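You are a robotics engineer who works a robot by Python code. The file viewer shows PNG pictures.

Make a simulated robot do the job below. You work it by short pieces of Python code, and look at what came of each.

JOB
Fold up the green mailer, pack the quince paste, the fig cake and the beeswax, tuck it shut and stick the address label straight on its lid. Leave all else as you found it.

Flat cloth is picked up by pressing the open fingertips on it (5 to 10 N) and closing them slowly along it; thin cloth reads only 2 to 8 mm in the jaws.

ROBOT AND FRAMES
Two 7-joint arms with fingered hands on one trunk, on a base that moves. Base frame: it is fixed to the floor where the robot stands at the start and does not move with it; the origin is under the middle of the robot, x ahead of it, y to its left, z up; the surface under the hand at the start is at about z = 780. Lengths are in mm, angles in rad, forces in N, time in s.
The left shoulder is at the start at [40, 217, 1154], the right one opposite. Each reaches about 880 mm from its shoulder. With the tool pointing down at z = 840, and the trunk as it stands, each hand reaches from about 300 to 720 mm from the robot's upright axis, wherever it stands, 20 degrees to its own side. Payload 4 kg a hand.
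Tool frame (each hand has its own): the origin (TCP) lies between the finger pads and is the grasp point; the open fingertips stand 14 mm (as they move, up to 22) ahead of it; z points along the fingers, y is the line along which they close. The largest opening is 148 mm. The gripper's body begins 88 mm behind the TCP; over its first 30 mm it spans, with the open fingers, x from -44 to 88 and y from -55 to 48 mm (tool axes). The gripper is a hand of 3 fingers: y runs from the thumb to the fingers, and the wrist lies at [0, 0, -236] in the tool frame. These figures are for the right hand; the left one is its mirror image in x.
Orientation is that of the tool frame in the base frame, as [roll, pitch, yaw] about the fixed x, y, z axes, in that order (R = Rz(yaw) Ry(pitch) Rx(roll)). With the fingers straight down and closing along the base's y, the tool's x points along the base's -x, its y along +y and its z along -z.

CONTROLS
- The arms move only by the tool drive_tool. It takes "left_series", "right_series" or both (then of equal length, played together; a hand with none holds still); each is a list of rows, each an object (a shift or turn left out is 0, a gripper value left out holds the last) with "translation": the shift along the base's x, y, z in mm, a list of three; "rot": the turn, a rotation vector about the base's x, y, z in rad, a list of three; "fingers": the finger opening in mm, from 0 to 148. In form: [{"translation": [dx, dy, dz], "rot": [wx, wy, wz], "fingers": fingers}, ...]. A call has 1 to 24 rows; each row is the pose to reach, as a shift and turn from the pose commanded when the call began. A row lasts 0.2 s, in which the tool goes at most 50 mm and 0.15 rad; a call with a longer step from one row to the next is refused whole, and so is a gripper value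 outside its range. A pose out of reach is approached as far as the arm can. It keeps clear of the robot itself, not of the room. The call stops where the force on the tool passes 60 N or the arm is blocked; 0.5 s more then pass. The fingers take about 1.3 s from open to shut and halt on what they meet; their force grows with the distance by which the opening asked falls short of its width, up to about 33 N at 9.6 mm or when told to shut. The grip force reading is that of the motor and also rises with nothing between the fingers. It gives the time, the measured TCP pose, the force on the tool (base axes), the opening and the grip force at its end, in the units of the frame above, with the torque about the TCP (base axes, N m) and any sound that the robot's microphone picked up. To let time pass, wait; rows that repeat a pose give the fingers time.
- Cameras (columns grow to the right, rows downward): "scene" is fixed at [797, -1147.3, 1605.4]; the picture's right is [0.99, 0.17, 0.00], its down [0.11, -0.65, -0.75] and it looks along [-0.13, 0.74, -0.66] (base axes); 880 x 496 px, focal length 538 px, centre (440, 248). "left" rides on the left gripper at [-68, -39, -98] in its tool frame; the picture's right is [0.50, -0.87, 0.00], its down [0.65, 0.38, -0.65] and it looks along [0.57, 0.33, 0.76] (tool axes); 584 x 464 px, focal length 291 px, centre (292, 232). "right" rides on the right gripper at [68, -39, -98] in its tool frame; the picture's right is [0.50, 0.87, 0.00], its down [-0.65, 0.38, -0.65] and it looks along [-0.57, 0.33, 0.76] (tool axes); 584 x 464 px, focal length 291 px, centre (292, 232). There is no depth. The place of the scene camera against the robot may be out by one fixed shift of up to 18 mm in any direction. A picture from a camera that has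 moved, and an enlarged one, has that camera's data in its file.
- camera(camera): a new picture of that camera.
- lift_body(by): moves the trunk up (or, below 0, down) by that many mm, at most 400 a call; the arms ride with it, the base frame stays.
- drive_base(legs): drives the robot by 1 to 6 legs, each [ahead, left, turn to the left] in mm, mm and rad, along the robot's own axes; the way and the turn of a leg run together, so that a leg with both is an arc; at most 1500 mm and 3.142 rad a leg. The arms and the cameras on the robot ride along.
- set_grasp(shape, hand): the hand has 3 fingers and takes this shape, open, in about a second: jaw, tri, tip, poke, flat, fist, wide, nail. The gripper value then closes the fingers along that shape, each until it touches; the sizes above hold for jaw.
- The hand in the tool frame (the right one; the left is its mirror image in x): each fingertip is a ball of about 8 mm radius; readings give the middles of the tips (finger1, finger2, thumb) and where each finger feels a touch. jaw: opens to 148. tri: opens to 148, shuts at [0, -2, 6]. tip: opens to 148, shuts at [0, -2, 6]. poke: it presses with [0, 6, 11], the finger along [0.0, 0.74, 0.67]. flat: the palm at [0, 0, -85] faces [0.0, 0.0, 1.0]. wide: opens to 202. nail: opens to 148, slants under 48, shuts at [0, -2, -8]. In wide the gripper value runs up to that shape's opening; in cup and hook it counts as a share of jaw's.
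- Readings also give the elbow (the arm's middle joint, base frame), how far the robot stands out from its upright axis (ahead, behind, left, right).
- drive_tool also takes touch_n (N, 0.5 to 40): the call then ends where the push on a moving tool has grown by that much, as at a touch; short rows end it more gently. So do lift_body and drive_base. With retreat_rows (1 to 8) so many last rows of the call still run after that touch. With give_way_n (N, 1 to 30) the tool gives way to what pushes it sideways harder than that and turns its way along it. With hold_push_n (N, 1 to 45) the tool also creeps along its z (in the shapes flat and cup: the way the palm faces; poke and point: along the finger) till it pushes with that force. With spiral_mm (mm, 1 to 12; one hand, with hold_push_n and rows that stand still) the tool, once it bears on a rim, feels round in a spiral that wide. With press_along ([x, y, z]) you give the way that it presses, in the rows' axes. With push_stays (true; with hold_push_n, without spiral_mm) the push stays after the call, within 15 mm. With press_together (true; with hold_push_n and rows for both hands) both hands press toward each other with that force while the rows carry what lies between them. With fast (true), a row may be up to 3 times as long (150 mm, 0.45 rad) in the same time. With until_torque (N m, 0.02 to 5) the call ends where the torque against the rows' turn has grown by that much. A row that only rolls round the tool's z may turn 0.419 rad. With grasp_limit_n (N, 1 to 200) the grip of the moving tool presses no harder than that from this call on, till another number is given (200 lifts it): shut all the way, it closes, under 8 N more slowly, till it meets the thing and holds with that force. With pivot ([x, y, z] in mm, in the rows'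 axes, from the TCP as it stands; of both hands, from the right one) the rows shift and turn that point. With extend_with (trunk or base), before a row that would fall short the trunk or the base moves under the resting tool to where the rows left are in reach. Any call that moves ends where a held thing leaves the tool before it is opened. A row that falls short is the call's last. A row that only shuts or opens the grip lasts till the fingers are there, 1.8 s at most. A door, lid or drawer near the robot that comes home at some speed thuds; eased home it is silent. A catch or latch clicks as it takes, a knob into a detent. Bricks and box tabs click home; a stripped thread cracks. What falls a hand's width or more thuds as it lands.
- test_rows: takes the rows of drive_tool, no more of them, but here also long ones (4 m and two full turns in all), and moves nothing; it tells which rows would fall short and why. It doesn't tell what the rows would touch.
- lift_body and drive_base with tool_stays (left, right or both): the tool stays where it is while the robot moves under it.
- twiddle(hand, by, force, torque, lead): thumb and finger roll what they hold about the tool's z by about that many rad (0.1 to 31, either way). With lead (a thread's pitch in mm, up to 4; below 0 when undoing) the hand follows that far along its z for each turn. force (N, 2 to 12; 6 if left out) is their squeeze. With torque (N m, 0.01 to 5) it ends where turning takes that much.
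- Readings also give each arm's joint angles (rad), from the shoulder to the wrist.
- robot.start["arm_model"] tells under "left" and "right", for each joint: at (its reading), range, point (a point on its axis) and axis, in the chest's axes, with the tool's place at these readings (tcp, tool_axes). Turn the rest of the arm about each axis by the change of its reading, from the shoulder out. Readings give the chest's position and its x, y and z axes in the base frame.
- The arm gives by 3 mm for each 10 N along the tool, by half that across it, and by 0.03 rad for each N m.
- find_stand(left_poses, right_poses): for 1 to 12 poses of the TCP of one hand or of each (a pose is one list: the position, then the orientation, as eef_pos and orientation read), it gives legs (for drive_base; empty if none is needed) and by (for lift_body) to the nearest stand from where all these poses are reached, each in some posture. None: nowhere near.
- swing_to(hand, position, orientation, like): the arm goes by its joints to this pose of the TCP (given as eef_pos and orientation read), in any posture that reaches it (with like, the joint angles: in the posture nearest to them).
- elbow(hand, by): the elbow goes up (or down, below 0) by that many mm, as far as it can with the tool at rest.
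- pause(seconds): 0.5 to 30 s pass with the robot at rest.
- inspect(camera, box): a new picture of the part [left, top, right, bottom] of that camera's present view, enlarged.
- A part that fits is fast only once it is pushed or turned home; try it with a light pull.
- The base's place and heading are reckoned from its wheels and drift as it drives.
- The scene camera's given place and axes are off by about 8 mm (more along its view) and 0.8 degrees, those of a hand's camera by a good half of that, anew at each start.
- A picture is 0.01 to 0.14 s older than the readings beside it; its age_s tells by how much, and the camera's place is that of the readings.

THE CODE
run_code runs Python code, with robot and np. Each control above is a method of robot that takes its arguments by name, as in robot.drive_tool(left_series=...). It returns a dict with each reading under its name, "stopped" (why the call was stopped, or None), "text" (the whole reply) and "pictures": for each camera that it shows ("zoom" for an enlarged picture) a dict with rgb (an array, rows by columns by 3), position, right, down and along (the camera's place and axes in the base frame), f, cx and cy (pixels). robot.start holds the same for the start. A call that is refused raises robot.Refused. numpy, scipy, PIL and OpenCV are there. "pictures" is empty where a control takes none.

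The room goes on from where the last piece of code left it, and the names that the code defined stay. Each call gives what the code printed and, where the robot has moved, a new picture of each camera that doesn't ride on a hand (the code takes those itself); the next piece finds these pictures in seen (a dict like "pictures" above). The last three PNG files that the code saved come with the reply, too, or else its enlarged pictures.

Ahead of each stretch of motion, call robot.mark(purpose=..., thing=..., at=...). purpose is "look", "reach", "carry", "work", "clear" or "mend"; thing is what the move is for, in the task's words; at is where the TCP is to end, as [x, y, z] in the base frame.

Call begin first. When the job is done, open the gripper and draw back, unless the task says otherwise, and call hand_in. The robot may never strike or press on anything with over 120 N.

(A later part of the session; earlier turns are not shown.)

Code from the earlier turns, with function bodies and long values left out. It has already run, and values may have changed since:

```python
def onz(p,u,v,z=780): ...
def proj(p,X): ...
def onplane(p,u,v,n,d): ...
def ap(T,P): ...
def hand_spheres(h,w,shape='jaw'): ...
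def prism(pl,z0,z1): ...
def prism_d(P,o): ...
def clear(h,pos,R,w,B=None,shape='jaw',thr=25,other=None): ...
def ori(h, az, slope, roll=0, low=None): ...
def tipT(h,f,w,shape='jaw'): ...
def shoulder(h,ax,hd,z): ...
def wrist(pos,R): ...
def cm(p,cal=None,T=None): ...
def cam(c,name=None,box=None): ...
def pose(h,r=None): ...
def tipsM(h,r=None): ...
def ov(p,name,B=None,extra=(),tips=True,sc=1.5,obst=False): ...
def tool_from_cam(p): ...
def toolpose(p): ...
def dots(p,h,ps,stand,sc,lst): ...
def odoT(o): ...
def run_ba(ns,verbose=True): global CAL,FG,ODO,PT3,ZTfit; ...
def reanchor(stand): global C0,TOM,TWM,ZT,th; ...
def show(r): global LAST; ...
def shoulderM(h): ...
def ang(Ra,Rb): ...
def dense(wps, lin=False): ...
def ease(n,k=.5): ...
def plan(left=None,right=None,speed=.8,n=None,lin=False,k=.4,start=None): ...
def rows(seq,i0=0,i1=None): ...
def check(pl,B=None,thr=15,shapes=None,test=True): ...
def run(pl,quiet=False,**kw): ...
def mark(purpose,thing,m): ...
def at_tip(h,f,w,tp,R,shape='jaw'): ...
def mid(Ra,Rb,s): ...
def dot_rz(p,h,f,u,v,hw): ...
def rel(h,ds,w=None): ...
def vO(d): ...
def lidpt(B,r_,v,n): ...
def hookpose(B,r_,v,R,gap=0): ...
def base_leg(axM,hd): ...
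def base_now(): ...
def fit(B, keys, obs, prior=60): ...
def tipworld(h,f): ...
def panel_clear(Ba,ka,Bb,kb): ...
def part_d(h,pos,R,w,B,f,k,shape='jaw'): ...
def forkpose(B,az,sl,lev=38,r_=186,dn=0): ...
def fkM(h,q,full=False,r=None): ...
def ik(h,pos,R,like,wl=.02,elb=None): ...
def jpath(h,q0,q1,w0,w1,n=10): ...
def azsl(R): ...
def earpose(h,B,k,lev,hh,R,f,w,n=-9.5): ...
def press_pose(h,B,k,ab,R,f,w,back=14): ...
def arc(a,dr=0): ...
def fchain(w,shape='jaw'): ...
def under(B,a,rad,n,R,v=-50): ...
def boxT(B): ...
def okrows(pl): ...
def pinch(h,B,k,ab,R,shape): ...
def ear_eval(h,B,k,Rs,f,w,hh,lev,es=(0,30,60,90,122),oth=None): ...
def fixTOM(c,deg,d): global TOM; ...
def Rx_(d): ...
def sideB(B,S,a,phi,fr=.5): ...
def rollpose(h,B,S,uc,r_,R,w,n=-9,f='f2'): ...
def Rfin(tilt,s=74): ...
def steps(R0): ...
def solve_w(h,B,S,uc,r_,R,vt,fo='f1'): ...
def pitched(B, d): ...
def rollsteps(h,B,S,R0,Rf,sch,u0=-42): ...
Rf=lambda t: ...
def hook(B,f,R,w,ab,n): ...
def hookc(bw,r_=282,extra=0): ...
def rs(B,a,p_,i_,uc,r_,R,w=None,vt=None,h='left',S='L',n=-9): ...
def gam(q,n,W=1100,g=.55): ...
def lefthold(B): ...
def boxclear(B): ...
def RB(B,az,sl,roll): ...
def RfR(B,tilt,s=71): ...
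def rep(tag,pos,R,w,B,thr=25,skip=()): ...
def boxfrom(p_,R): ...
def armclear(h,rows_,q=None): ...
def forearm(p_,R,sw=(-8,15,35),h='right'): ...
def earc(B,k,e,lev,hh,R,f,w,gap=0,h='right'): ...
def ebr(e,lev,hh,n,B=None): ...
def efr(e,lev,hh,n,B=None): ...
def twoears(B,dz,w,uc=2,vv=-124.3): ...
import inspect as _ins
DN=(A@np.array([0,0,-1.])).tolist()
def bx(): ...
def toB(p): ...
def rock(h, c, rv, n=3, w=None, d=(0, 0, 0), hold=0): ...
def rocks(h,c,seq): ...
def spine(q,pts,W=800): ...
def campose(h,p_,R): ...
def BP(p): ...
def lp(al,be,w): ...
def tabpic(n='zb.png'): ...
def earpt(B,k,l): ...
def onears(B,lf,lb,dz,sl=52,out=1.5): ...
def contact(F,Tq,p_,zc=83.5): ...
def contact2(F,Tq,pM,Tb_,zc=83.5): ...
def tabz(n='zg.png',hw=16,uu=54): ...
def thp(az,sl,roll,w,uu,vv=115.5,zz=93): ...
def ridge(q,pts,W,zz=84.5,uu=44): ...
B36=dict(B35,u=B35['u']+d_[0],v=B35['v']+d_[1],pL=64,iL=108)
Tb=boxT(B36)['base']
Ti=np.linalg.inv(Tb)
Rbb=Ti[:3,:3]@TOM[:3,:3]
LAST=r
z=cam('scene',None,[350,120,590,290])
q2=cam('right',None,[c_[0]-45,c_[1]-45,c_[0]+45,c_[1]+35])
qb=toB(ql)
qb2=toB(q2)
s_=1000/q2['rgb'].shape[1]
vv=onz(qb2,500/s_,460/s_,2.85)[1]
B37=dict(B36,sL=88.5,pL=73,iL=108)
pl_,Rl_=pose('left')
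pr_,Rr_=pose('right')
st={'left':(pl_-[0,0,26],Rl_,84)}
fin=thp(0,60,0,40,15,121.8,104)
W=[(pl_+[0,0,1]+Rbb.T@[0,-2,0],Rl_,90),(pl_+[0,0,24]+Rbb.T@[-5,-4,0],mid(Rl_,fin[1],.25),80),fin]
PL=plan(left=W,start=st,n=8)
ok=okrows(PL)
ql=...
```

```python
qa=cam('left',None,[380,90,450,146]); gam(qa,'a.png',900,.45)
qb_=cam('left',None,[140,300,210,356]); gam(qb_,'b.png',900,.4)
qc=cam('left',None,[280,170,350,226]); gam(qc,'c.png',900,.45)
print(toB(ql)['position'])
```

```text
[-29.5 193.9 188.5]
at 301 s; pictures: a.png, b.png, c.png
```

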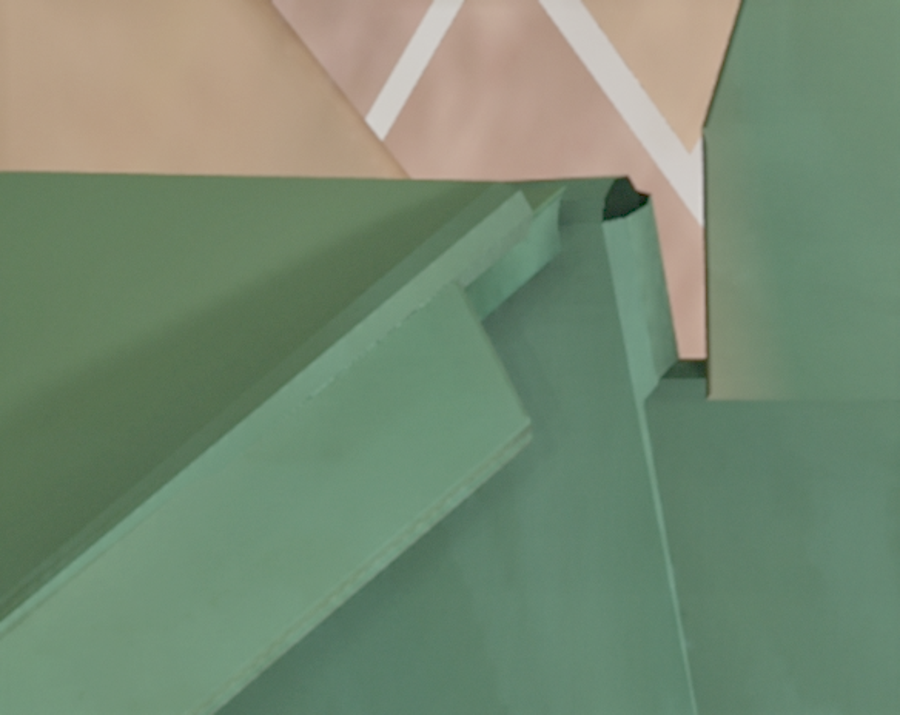

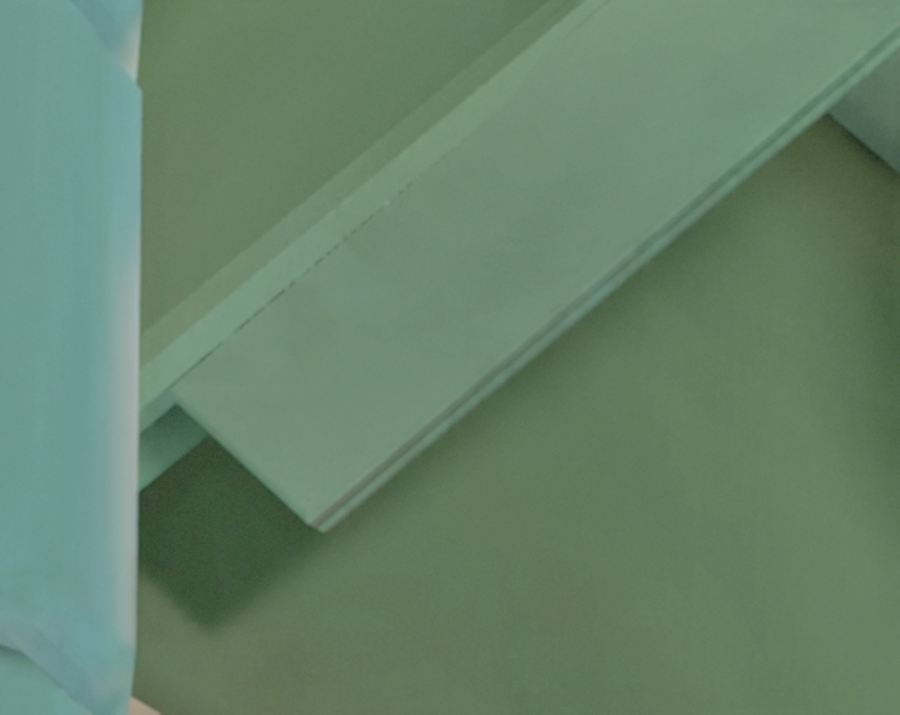

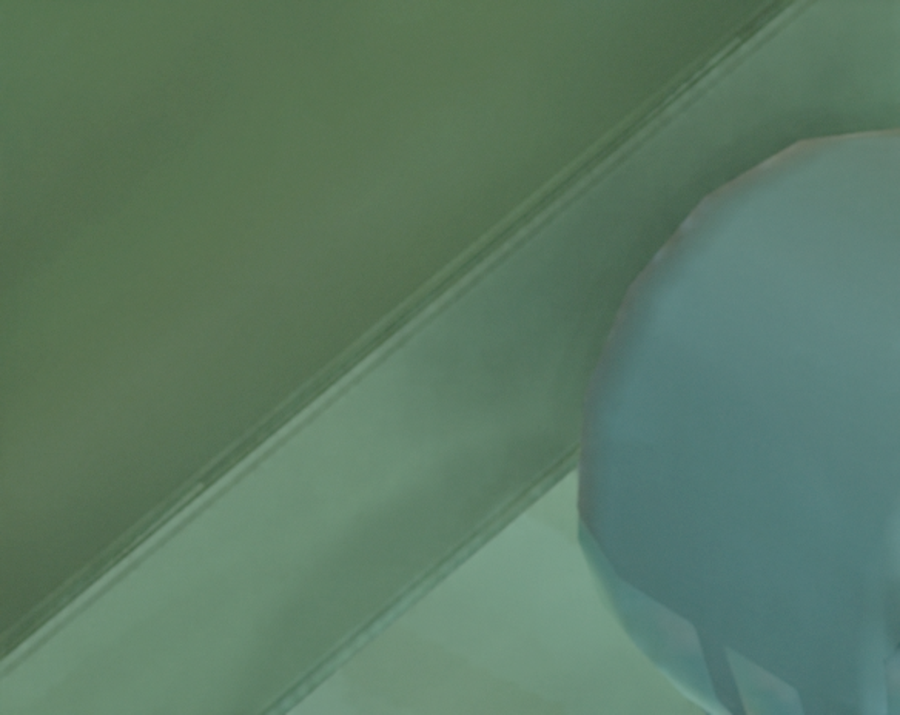

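```python
def P_(q,uv,W,n,d):
    s=W/q['rgb'].shape[1]; return onplane(toB(q),uv[0]/s,uv[1]/s,n,d)
for z_ in (82,83,84,85,86):
    a_=P_(qa,(529,420),900,[0,0,1],z_); b_=P_(qb_,(313,526),900,[0,0,1],z_); c_=P_(qa,(463,286),900,[0,0,1],z_-2); d_=P_(qb_,(178,402),900,[0,0,1],z_-2)
    print(z_,a_.round(1),b_.round(1),round(np.linalg.norm(a_-b_),1),'|',c_.round(1),d_.round(1),round(np.linalg.norm(c_-d_),1), P_(qc,(575,445),900,[0,0,1],z_).round(1))
```

```text
82 [ 80.  116.2  82. ] [-78.8 116.5  82. ] 158.8 | [ 80.2 121.9  80. ] [-78.8 122.4  80. ] 159.0 [ 12.9 116.3  82. ]
83 [ 78.9 117.   83. ] [-78.3 117.3  83. ] 157.3 | [ 79.2 122.5  81. ] [-78.3 123.   81. ] 157.5 [ 12.5 117.1  83. ]
84 [ 77.9 117.7  84. ] [-77.9 118.   84. ] 155.8 | [ 78.2 123.2  82. ] [-77.9 123.7  82. ] 156.1 [ 12.1 117.8  84. ]
85 [ 76.9 118.4  85. ] [-77.4 118.7  85. ] 154.3 | [ 77.2 123.9  83. ] [-77.4 124.3  83. ] 154.6 [ 11.7 118.5  85. ]
86 [ 75.8 119.2  86. ] [-77.  119.4  86. ] 152.8 | [ 76.1 124.5  84. ] [-77. 125.  84.] 153.1 [ 11.3 119.3  86. ]
at 301 s; pictures: none, as the robot has not moved
```

```python
pl_,Rl_=pose('left'); d=Tb[:3,:3]@np.array([0,-1.8,-7.])
mark('work','green mailer: press the left tabs home',pl_+d)
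r=robot.drive_tool(left_series=rel('left',[d*.7,d])); LAST=r; bx()
r=robot.drive_tool(left_series=rel('left',[[0,0,0]]*15),hold_push_n=26,press_along=DN,push_stays=True); show(r); bx()
tabz('zg.png',24); ql=cam('left'); gam(ql,'l.png',1168,.5)
```

```text
left tcp [-10.7, 119.3, 82.2] {'f1': [-20.4, 142.5, 68.8], 'f2': [-18.5, 95.1, 70.3], 'th': [16.3, 121.2, 93.3]}
right tcp [3.0, 8.7, 42.2] {'f1': [38.8, 3.3, 45.5], 'f2': [-13.3, -4.1, 12.0], 'th': [-10.8, 39.0, 57.6]}
t 304.6 stopped: None
  left [-10.3 283.6  78.3] F [-8.2  2.2 25.4] w 39.9 g 0.1 q [1.74, 0.72, -1.94, 1.29, -1.77, 0.88, 0.1] elb [-368.  481.  323.]
  right [-45.5 178.6  42.3] F [ 4.4  3.9 23.4] w 55.9 g 0.1 q [1.66, -0.09, -2.14, 1.04, -1.82, 0.39, -0.2] elb [-362. -118.  300.]
   ['left_mean force: [-5.51, 3.46, 20.45]', 'left_still pressing with: 26', 'left_touch: [-, -, [1.4, -29.7, 13.7]]', 'right_mean force: [4.42, 1.78, 22.85]', 'right_still pressing with: 24', 'right_touch: [-, [-34.2, 24.8, 10.1], -]', "left joints allow a turn about the tool's z of: [2.967, -2.967]", 'heard: click, click']
left tcp [-10.5, 118.6, 78.3] {'f1': [-19.5, 141.9, 64.5], 'f2': [-17.8, 94.5, 66.0], 'th': [15.9, 120.5, 90.7]}
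right tcp [2.6, 8.6, 42.3] {'f1': [38.4, 3.3, 45.7], 'f2': [-13.5, -4.1, 12.0], 'th': [-11.3, 38.7, 57.8]}
at 305 s; pictures: scene, zg.png, l.png
```

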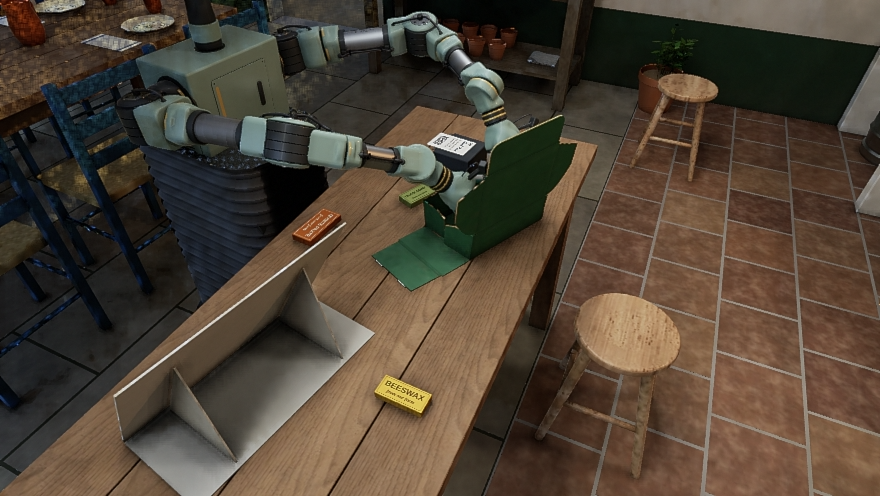

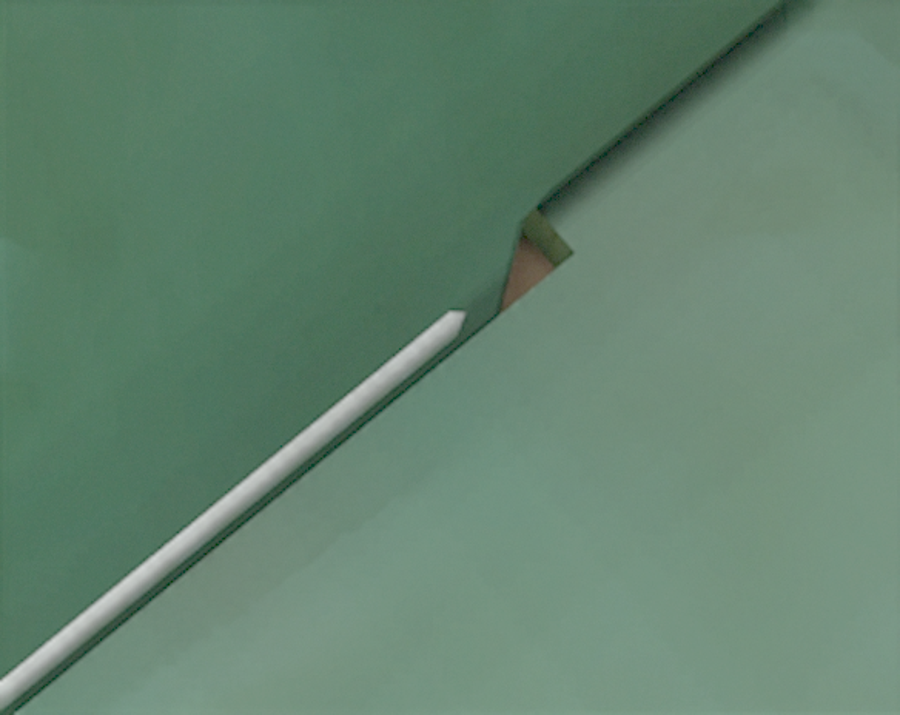

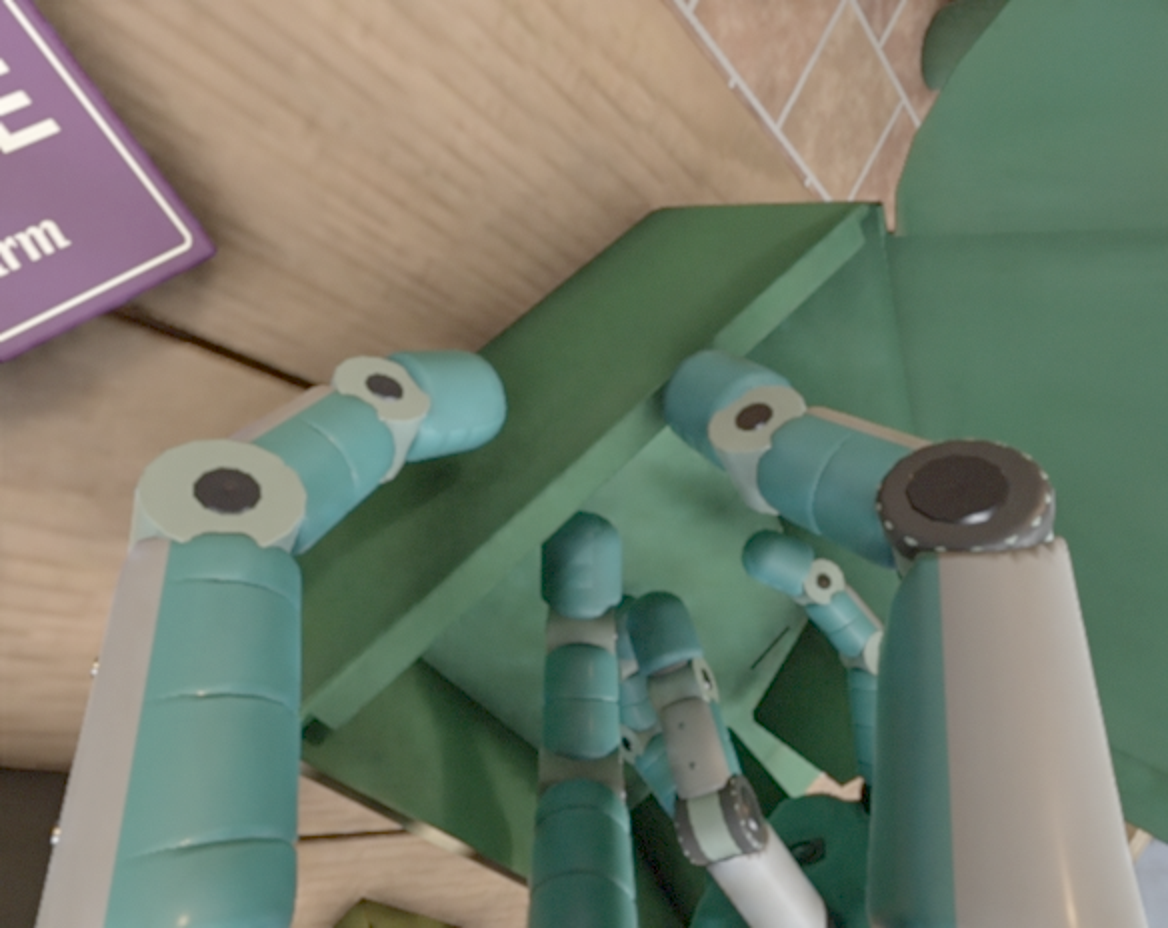

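```python
def tabdepth(uu=-43,vs=116.6,hw=14):
    c_=proj(cm(cam('right')),BP([uu,vs+.5,3.5])); q=cam('right',None,[c_[0]-hw,c_[1]-hw,c_[0]+hw,c_[1]+hw]); return q
def capsz(q):
    g=q['rgb'].astype(float); m=(g[...,0]>0.8*g[...,1])&(g[...,0]>g[...,0].mean()*1.6)&(g[...,2]>0.8*g[...,1])
    ys,xs=np.nonzero(m); qb=toB(q); P=np.array([onplane(qb,x,y,[0,1,0],116.6) for x,y in zip(xs[::50],ys[::50])]); return P.mean(0).round(2),len(xs)
q0=tabdepth(); print(capsz(q0)); gam(q0,'a.png',700,.38)
r=robot.pause(seconds=6); show(r); bx()
q1=tabdepth(); print(capsz(q1)); gam(q1,'b.png',700,.38)
qa=cam('left',None,[395,85,465,141]); gam(qa,'c.png',900,.45)
```

```text
(array([-42.4, 116.6,   5.7]), 8291)
t 310.6 stopped: None
  left [ -9.9 283.4  78.5] F [-7.6  1.4 25.6] w 39.9 g 0.0 q [1.74, 0.72, -1.94, 1.29, -1.77, 0.89, 0.09] elb [-369.  477.  325.]
  right [-45.5 178.4  42.4] F [ 3.5  3.8 22.5] w 55.9 g 0.0 q [1.67, -0.09, -2.14, 1.04, -1.83, 0.39, -0.2] elb [-362. -116.  303.]
   ['left_mean force: [-6.06, 3.78, 25.41]', 'left_still pressing with: 26', 'left_touch: [-, -, [1.7, -28.7, 14.2]]', 'right_mean force: [4.49, 1.56, 23.02]', 'right_still pressing with: 24', 'right_touch: [-, [-34.4, 25.8, 10.2], -]']
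left tcp [-10.0, 118.6, 78.5] {'f1': [-19.0, 142.0, 64.7], 'f2': [-17.4, 94.5, 66.2], 'th': [16.5, 120.5, 90.8]}
right tcp [2.7, 8.4, 42.4] {'f1': [38.4, 3.1, 45.8], 'f2': [-13.5, -4.3, 12.1], 'th': [-11.3, 38.5, 57.9]}
(array([-42.5, 116.6,   5.8]), 8331)
at 311 s; pictures: scene, a.png, b.png, c.png
```

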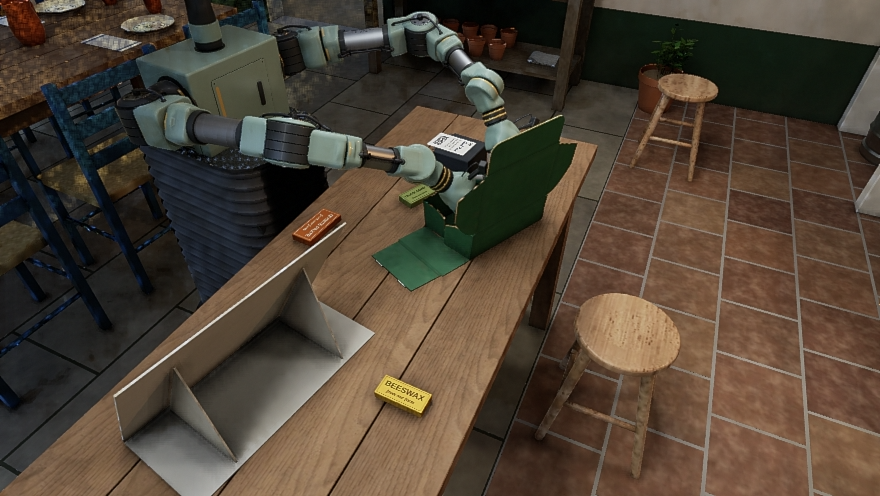

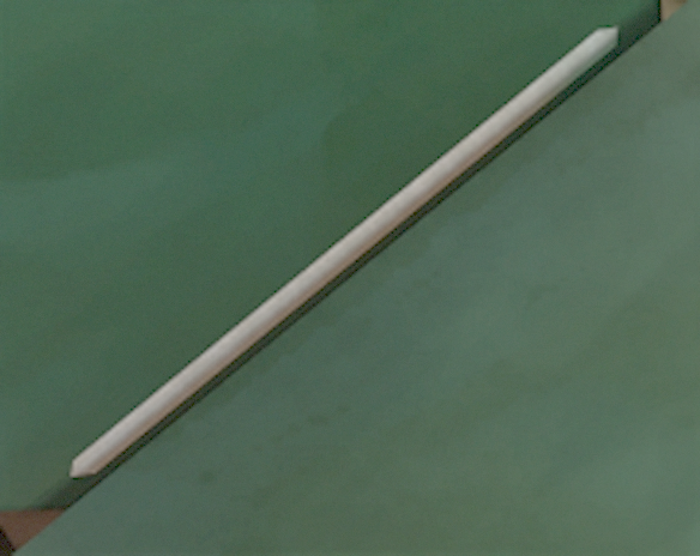

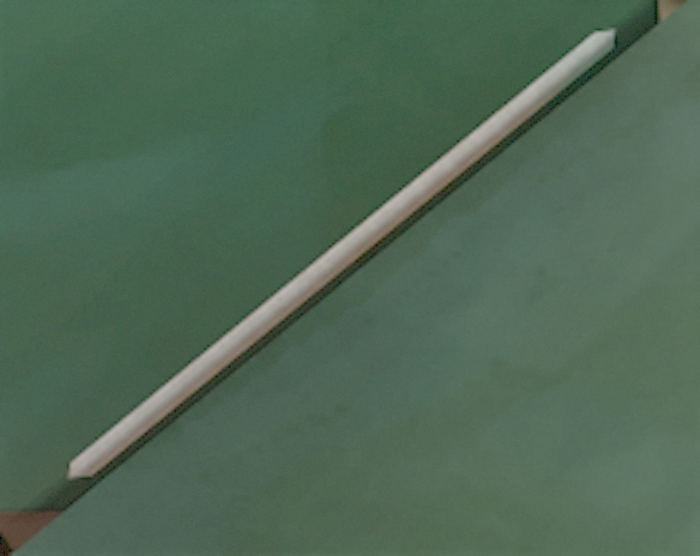

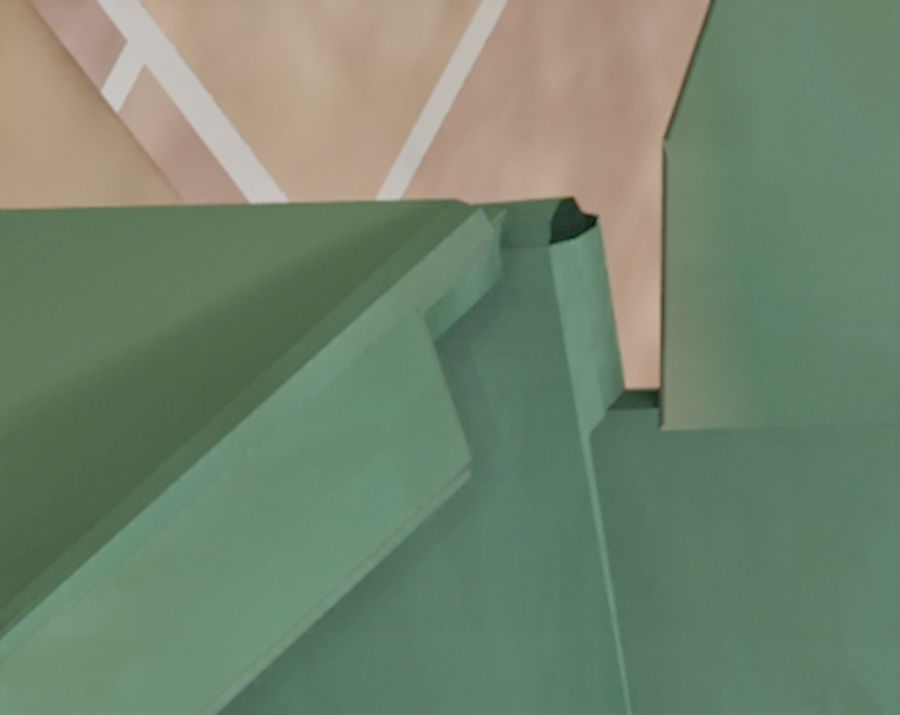

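```python
spine(qa,[(420,308),(470,463)],900)
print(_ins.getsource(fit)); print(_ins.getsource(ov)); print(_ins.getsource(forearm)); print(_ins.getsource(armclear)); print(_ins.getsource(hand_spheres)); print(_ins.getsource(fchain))
sc=cam('scene'); B37=dict(B36,sL=90,pL=72,iL=108); ov(sc,'o.png',B37,2)
z=cam('scene',None,[350,190,500,300]); gam(z,'z.png',1100,.7)
```

```text
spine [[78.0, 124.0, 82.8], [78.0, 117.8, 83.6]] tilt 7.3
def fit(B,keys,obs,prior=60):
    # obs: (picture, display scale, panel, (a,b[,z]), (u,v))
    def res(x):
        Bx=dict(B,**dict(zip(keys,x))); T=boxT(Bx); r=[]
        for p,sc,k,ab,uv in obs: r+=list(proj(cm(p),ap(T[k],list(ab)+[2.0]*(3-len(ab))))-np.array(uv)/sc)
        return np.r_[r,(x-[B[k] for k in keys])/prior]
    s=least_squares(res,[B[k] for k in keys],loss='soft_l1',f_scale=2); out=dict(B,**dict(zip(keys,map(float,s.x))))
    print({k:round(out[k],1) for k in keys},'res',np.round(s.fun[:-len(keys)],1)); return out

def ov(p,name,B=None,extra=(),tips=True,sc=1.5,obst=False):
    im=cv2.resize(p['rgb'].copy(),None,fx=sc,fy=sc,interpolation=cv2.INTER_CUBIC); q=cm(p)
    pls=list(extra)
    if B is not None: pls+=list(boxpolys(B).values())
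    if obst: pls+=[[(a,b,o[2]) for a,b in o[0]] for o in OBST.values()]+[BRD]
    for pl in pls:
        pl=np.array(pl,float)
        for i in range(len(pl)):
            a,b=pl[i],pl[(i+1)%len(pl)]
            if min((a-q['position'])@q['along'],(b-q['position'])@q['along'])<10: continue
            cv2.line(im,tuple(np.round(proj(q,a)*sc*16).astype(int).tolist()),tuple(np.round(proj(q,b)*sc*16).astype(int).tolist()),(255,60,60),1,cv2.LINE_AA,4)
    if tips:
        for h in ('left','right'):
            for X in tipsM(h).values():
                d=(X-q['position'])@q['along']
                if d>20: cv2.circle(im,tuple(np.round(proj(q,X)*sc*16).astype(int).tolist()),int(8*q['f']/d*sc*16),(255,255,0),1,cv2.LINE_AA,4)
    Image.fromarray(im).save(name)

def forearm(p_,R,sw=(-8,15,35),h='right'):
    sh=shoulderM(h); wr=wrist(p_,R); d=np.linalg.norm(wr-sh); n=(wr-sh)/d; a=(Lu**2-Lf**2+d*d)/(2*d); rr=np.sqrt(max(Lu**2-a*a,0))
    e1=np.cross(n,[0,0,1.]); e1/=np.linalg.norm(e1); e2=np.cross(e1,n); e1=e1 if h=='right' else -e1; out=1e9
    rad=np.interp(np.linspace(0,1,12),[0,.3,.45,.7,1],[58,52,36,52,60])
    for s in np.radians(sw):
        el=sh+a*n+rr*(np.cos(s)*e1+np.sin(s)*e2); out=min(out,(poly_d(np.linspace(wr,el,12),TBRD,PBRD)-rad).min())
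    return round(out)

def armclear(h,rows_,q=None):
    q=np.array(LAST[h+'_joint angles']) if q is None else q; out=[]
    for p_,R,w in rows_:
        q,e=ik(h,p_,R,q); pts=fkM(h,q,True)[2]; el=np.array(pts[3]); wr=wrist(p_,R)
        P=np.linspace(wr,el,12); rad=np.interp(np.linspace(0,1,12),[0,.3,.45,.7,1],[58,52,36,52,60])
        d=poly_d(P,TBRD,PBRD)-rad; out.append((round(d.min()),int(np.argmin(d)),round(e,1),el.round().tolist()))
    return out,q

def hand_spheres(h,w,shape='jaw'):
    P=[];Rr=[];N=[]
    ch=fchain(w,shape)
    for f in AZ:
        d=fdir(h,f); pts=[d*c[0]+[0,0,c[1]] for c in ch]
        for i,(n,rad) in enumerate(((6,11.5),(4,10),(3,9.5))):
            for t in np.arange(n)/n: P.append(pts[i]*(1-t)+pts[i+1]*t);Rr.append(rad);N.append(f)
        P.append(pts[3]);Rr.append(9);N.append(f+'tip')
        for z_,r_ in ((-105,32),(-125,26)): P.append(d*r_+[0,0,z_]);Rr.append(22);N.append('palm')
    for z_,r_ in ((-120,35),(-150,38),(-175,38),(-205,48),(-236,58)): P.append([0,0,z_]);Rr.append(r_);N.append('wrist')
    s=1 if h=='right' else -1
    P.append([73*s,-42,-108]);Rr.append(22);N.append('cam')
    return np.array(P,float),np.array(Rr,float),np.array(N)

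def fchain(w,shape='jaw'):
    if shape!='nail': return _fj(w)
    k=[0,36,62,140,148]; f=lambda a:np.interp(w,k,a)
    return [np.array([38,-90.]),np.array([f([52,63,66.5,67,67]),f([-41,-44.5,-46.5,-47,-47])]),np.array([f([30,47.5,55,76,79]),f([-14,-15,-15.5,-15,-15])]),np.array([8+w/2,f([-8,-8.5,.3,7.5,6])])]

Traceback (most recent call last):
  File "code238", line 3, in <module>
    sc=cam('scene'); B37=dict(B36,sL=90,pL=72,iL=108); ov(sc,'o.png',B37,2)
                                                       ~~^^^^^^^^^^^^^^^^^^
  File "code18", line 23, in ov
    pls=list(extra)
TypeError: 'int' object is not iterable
at 311 s; pictures: none, as the robot has not moved
```

```python
B37=dict(B36,sL=90,pL=83,iL=97)
z=cam('scene',None,[350,180,500,300]); ov(z,'z.png',B37,sc=1100/z['rgb'].shape[1],tips=False); zs=z
ql=cam('left'); ov(ql,'l.png',B37,sc=2,tips=False)
q=cam('left',None,[330,270,450,420]); gam(q,'l2.png',800,.4); ql2=q
```

```text
at 311 s; pictures: z.png, l.png, l2.png
```

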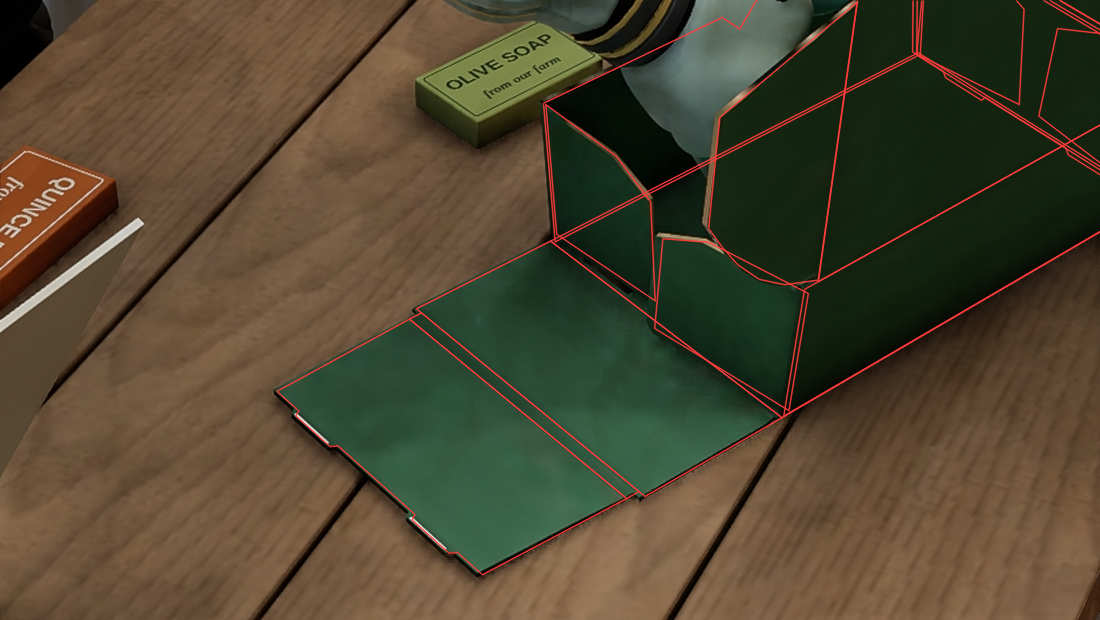

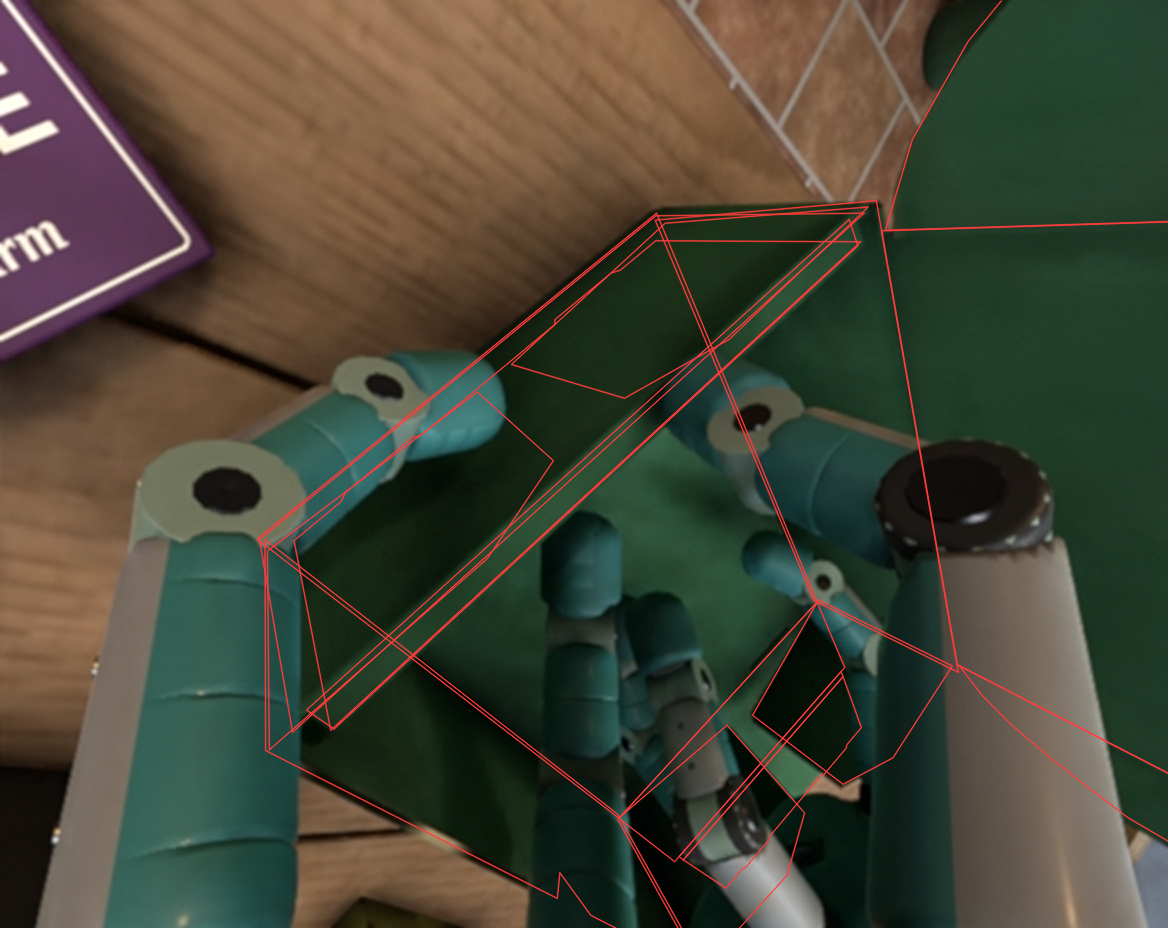

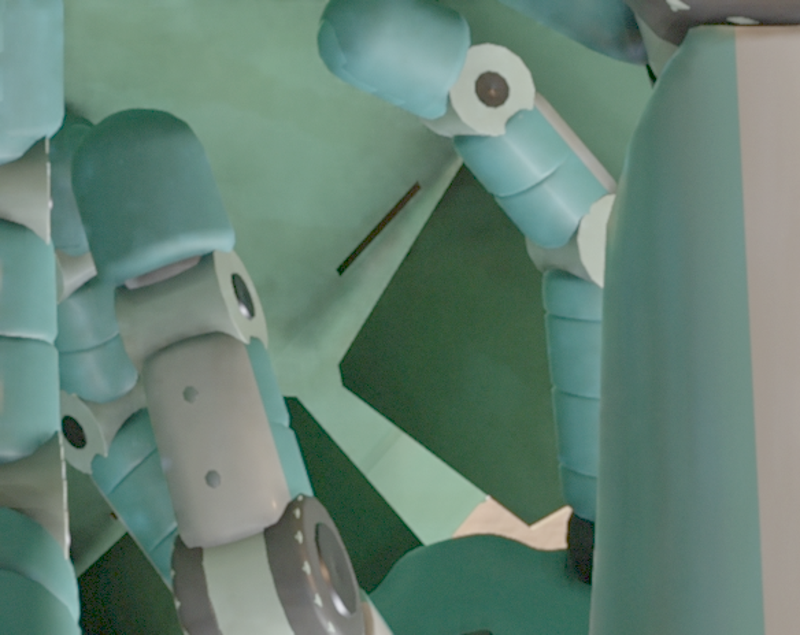

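```python
B=B37
R0r=RB(B,60,50,-60)
pr_,Rr_=pose('right'); pl_,Rl_=pose('left')
pre=at_tip('right','f2',90,BP([-42,-314,13]),R0r); ent=at_tip('right','f2',90,BP([-42,-273,13]),R0r)
stR={'right':(pr_-[0,0,16],Rr_,56)}
W=[(pr_+[0,0,8],Rr_,56),(BP([-4,-25,112]),mid(Rr_,R0r,.3),62),(BP([-14,-130,140]),mid(Rr_,R0r,.6),75),(pre+Rbb.T@[2,22,62],R0r,88),(pre,R0r,90)]
PL=plan(right=W,start=stR,speed=.75)
check(PL,B,thr=25)
ac,qend=armclear('right',PL['right']); print([a[0] for a in ac],[a[2] for a in ac],np.round(qend,2))
ST=rollsteps('right',B,'R',R0r,lambda t:RfR(B,t),(.03,.1,.22,.4,.56,.72,.87))
ac,q2_=armclear('right',[(ent,R0r,90)]+[s[:3] for s in ST],qend)
for s,a in zip(ST,ac[1:]):
    print(round(s[3]['sR']),round(s[3]['pR']*2),ap(Ti,s[0]).round(),s[2],'reach',round(np.linalg.norm(wrist(s[0],s[1])-shoulderM('right'))),a[:3],forearm(s[0],s[1]),[c for c in clear('right',s[0],s[1],s[2],s[3],thr=12,other=('left',pl_,Rl_,40))][:6])
print(np.round(q2_,2))
```

```text
rows 12
right reach max 595 [((-13, 0), ('f2tip', 'table')), ((-10, 0), ('f2', 'base')), ((8, 1), ('f2tip', 'base')), ((12, 0), ('palm', 'eFR')), ((14, 0), ('wrist', 'eFR')), ((15, 12), ('f2tip', 'iR')), ((16, 0), ('palm', 'fw')), ((16, 5), ('f2', 'eFR')), ((18, 0), ('f1tip', 'base')), ((20, 0), ('f1tip', 'table'))]
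every row is in reach
[166, 171, 178, 183, 185, 179, 166, 149, 129, 115, 109, 97, 86] [np.float64(0.0), np.float64(0.0), np.float64(0.0), np.float64(0.0), np.float64(0.0), np.float64(0.0), np.float64(0.0), np.float64(0.0), np.float64(0.0), np.float64(0.0), np.float64(0.0), np.float64(0.0), np.float64(0.0)] [ 1.9  0.6 -2.3  1.9 -2.3  0.6 -0.2]
20 0 [ -24. -236.   81.] 90 reach 437 (113, 0, np.float64(0.0)) 106 [(-5, 'f2', 'iR')]
35 0 [ -21. -221.  118.] 92 reach 446 (133, 0, np.float64(0.0)) 121 [(-1, 'f2', 'iR')]
52 0 [ -16. -196.  153.] 94 reach 465 (157, 1, np.float64(0.0)) 137 [(0, 'f2tip', 'iR')]
70 0 [  -8. -163.  177.] 94 reach 493 (180, 2, np.float64(0.0)) 147 [(0, 'f2tip', 'iR'), (11, 'f1tip', 'iR')]
90 0 [   0. -125.  183.] 92 reach 528 (202, 3, np.float64(0.0)) 147 [(0, 'f2tip', 'iR')]
90 22 [   4. -112.  174.] 90 reach 543 (209, 3, np.float64(0.0)) 147 [(0, 'f2tip', 'iR')]
90 45 [   5. -103.  157.] 90 reach 555 (210, 8, np.float64(0.0)) 145 [(0, 'f2tip', 'iR')]
90 68 [  3. -96. 133.] 90 reach 564 (204, 8, np.float64(0.0)) 143 [(0, 'f2tip', 'iR')]
90 90 [ -0. -96. 107.] 91.0 reach 567 (196, 8, np.float64(0.0)) 137 [(0, 'f2tip', 'iR'), (8, 'f1tip', 'eBR'), (9, 'f1tip', 'pR'), (9, 'f1tip', 'sR')]
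90 112 [ -1. -93.  86.] 85.0 reach 578 (200, 8, np.float64(0.0)) 140 [(0, 'f2tip', 'iR'), (1, 'f1tip', 'eBR'), (4, 'f1tip', 'sR'), (9, 'f1tip', 'eFR'), (12, 'f1', 'pR')]
90 133 [ -1. -94.  67.] 71.0 reach 593 (210, 9, np.float64(0.0)) 149 [(0, 'f2tip', 'iR'), (1, 'f1tip', 'eBR'), (1, 'f1tip', 'sR'), (6, 'f1tip', 'eFR')]
90 152 [  -2. -101.   53.] 54.0 reach 604 (220, 9, np.float64(0.0)) 159 [(0, 'f1tip', 'sR'), (0, 'f2tip', 'iR'), (1, 'f1tip', 'eBR'), (4, 'f1tip', 'eFR'), (7, 'thtip', 'iR')]
90 168 [  -4. -109.   43.] 36.0 reach 609 (225, 9, np.float64(0.0)) 164 [(0, 'f1tip', 'sR'), (0, 'f2tip', 'iR'), (2, 'f1tip', 'eBR'), (2, 'f1tip', 'eFR'), (3, 'thtip', 'iR')]
90 178 [  -5. -114.   38.] 23.0 reach 610 (226, 9, np.float64(0.0)) 165 [(-1, 'f1tip', 'sR'), (0, 'f2tip', 'iR'), (0, 'thtip', 'iR'), (1, 'f1tip', 'eFR'), (3, 'f1tip', 'eBR'), (8, 'f1tip', 'iR')]
[ 1.8 -0.2 -2.3  0.9 -1.6  1.3  0.5]
at 311 s; pictures: scene
```

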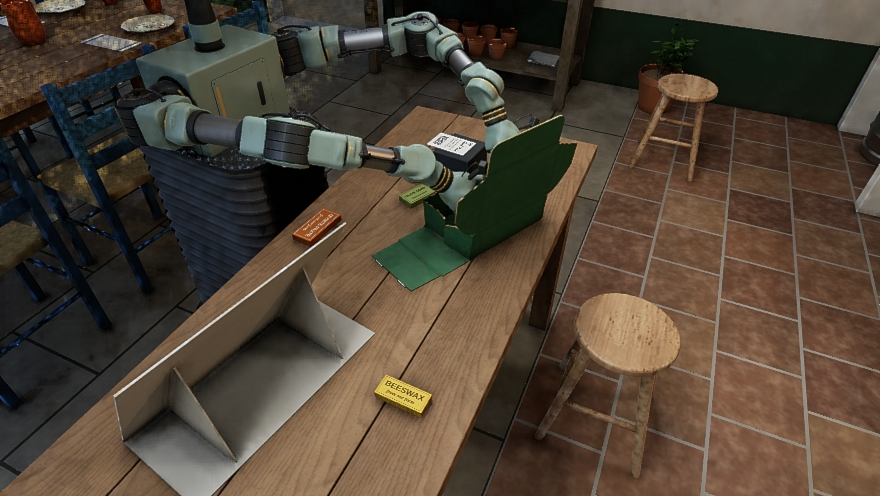

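```python
Brl=dict(B,roll=-5,z=10.9,v=B['v']+0.4,sR=-1.5)
W=[(pr_+[0,0,8],Rr_,56),(BP([-4,-25,112]),mid(Rr_,R0r,.3),62),(BP([-14,-135,145]),mid(Rr_,R0r,.6),75),(pre+Rbb.T@[2,14,66],R0r,88),(pre,R0r,90)]
PL=plan(right=W,start=stR,speed=.7)
n=len(PL['right'])-1
sh=np.r_[np.zeros(n-3),.2,.55,.87,1]
PL['left']=[(pl_+Rbb.T@[0,10*s,.3*s],Rl_,40) for s in sh]
print(n,len(sh))
for i in range(n-4,n+1): print(i,clear('right',*PL['right'][i],dict(B,roll=-5*sh[i],z=10.9*sh[i]),thr=20)[:4])
print('enter',clear('right',ent,R0r,90,Brl,thr=20)[:5])
ok=okrows(PL); print(ok)
if ok[0]:
    mark('reach','green mailer: right side panel',pre); r=run(PL); bx()
    z=cam('scene',None,[350,180,500,300]); ov(z,'z.png',Brl,sc=1100/z['rgb'].shape[1],tips=True); zs=z
    qr=cam('right'); ov(qr,'r.png',Brl,sc=2,tips=False)
```

```text
12 13
8 []
9 []
10 []
11 [(12, 'f2tip', 'iR')]
12 [(4, 'f2tip', 'table'), (15, 'f1tip', 'iR'), (19, 'thtip', 'iR')]
enter [(-6, 'f2', 'iR'), (4, 'f2tip', 'table')]
(True, 'every row is in reach')
t 314.4 stopped: None
  left [ -3.3 290.3  77.3] F [-8.6  2.8 25.7] w 39.4 g 0.1 q [1.73, 0.72, -1.93, 1.26, -1.75, 0.89, 0.05] elb [-369.  478.  323.]
  right [-190.9  -73.9   49.5] F [ 0.2 -0.7  0.1] w 89.7 g 0.0 q [1.87, 0.63, -2.19, 1.95, -2.3, 0.64, -0.24] elb [-452. -367.  360.]
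   ['left_touch: [-, -, [1.8, -30.9, 14.2]]', "left joints allow a turn about the tool's z of: [2.967, -2.967]", "right joints allow a turn about the tool's z of: [4.363, -3.316]"]
left tcp [-7.0, 127.6, 77.3] {'f1': [-16.1, 150.9, 63.4], 'f2': [-14.3, 103.5, 65.0], 'th': [21.0, 129.3, 88.6]}
right tcp [-21.0, -281.8, 49.5] {'f1': [29.9, -283.6, 61.4], 'f2': [-39.1, -314.8, 10.6], 'th': [-47.9, -237.1, 61.1]}
at 315 s; pictures: scene, z.png, r.png
```

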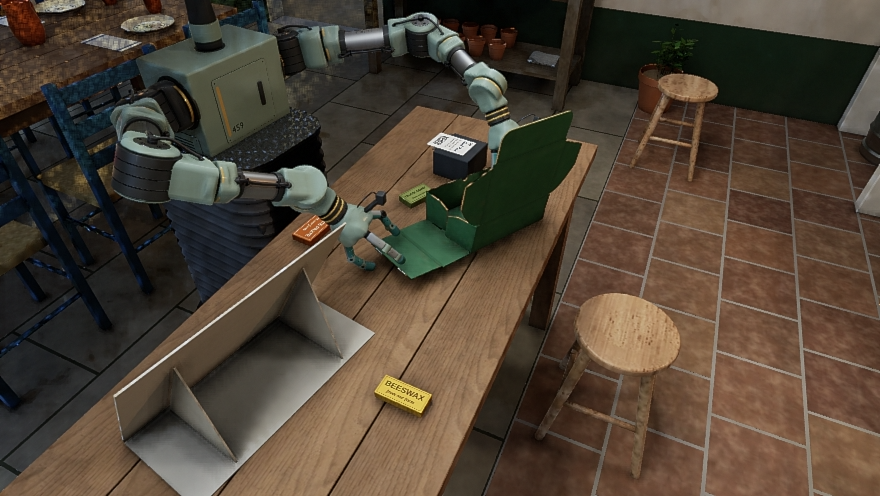

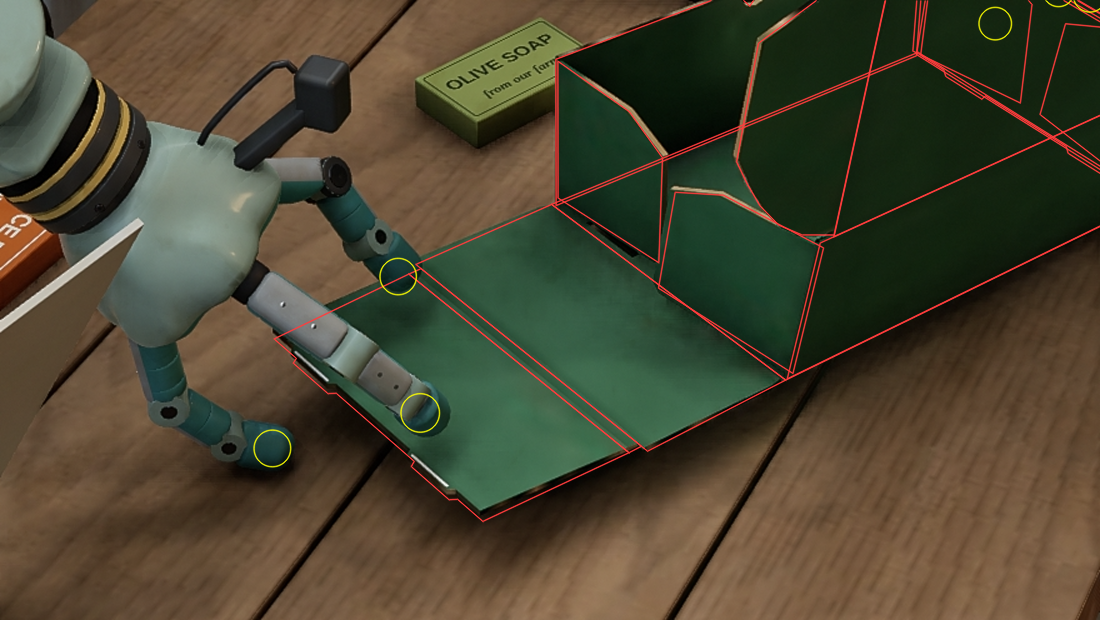

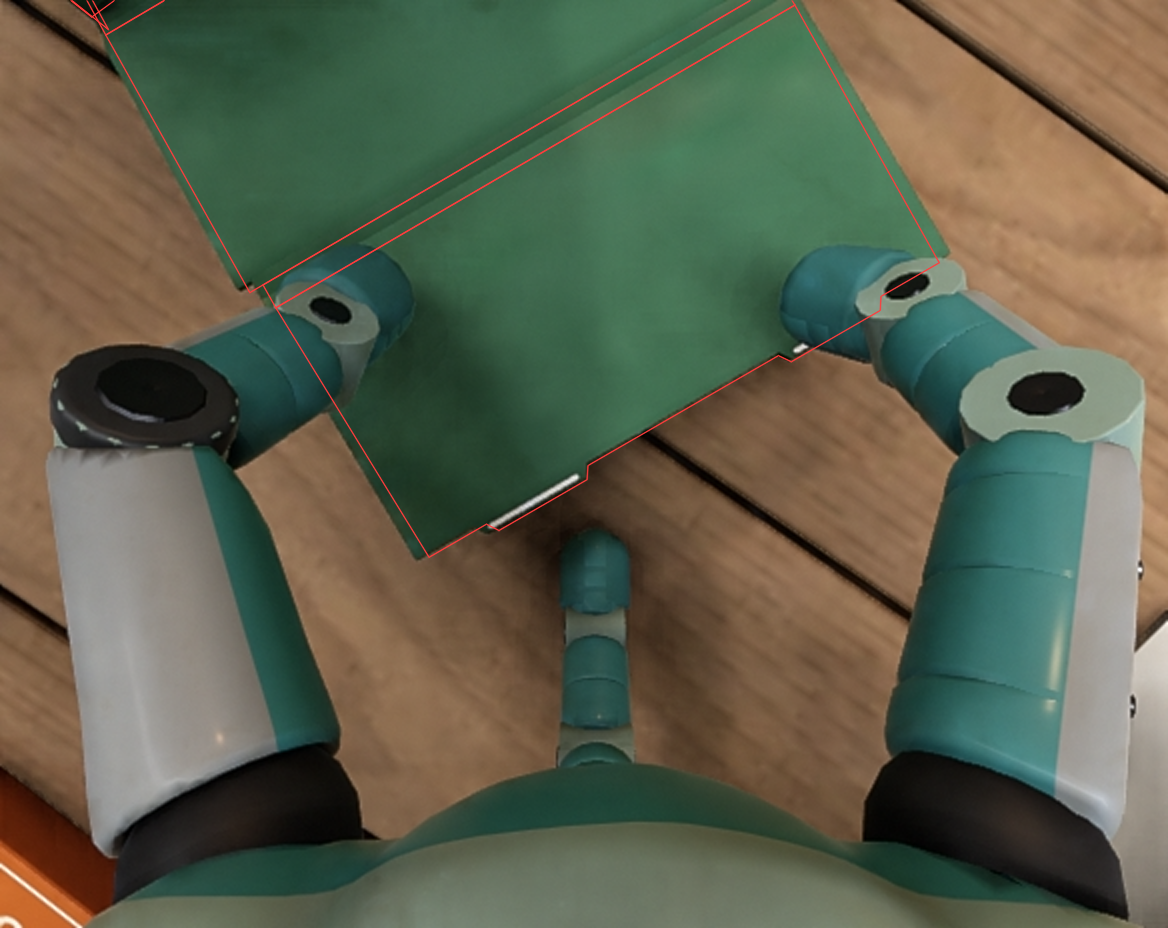

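```python
pr_,Rr_=pose('right'); pl_,Rl_=pose('left')
ent=at_tip('right','f2',90,BP([-42,-280,16]),R0r)
W=[(ent,R0r,90)]+[s[:3] for s in ST[:5]]
PL=plan(right=W,speed=.5); n=len(PL['right'])-1
zf=[ap(Ti,p+R@tipT('right','f2',w)).round().tolist() for p,R,w in PL['right']]; print(zf)
sh=np.clip((np.arange(n+1)-2)/3,0,1)
PL['left']=[(pl_+Rbb.T@[0,-11.5*s,-.3*s],Rl_,40) for s in sh]
ok=okrows(PL); print(ok,n)
if ok[0]:
    mark('work','green mailer: fold up the right side wall',ST[4][0]); r=run(PL); bx()
    Bs=ST[4][3]
    z=cam('scene',None,[370,150,530,290]); ov(z,'z.png',Bs,sc=1000/z['rgb'].shape[1],tips=True); zs=z
    qr=cam('right'); gam(qr,'r.png',1100,.55)
    ql=cam('left'); gam(ql,'l.png',1100,.5)
```

```text
[[-40.0, -314.0, 11.0], [-41.0, -295.0, 12.0], [-42.0, -279.0, 17.0], [-42.0, -270.0, 39.0], [-42.0, -260.0, 62.0], [-42.0, -248.0, 86.0], [-42.0, -229.0, 110.0], [-42.0, -211.0, 125.0], [-42.0, -194.0, 136.0], [-42.0, -178.0, 141.0], [-42.0, -164.0, 144.0], [-42.0, -152.0, 147.0], [-42.0, -142.0, 149.0], [-42.0, -135.0, 150.0]]
(True, 'every row is in reach') 13
t 318.5 stopped: None
  left [ -6.1 282.   76.5] F [ 1.5  3.2 24.9] w 38.9 g 0.1 q [1.74, 0.71, -1.94, 1.29, -1.78, 0.89, 0.11] elb [-369.  478.  323.]
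  right [-104.4   60.8  185.3] F [ 0.1 -0.6 -0.4] w 93.6 g 0.1 q [2.02, 0.2, -2.0, 1.47, -1.78, 0.92, 0.0] elb [-403. -218.  431.]
   ['left_touch: [-, -, [2.4, -30.0, 13.6]]', 'right_touch: [-, [-53.1, 25.0, 15.4], -]', "left joints allow a turn about the tool's z of: [2.967, -2.967]", "right joints allow a turn about the tool's z of: [3.665, -2.967]"]
left tcp [-6.0, 118.9, 76.5] {'f1': [-15.1, 142.1, 62.7], 'f2': [-13.1, 94.7, 64.2], 'th': [19.8, 120.8, 88.9]}
right tcp [-0.4, -123.0, 185.3] {'f1': [44.2, -153.5, 180.7], 'f2': [-43.6, -133.4, 151.9], 'th': [3.5, -73.8, 208.4]}
at 319 s; pictures: scene, z.png, r.png, l.png
```

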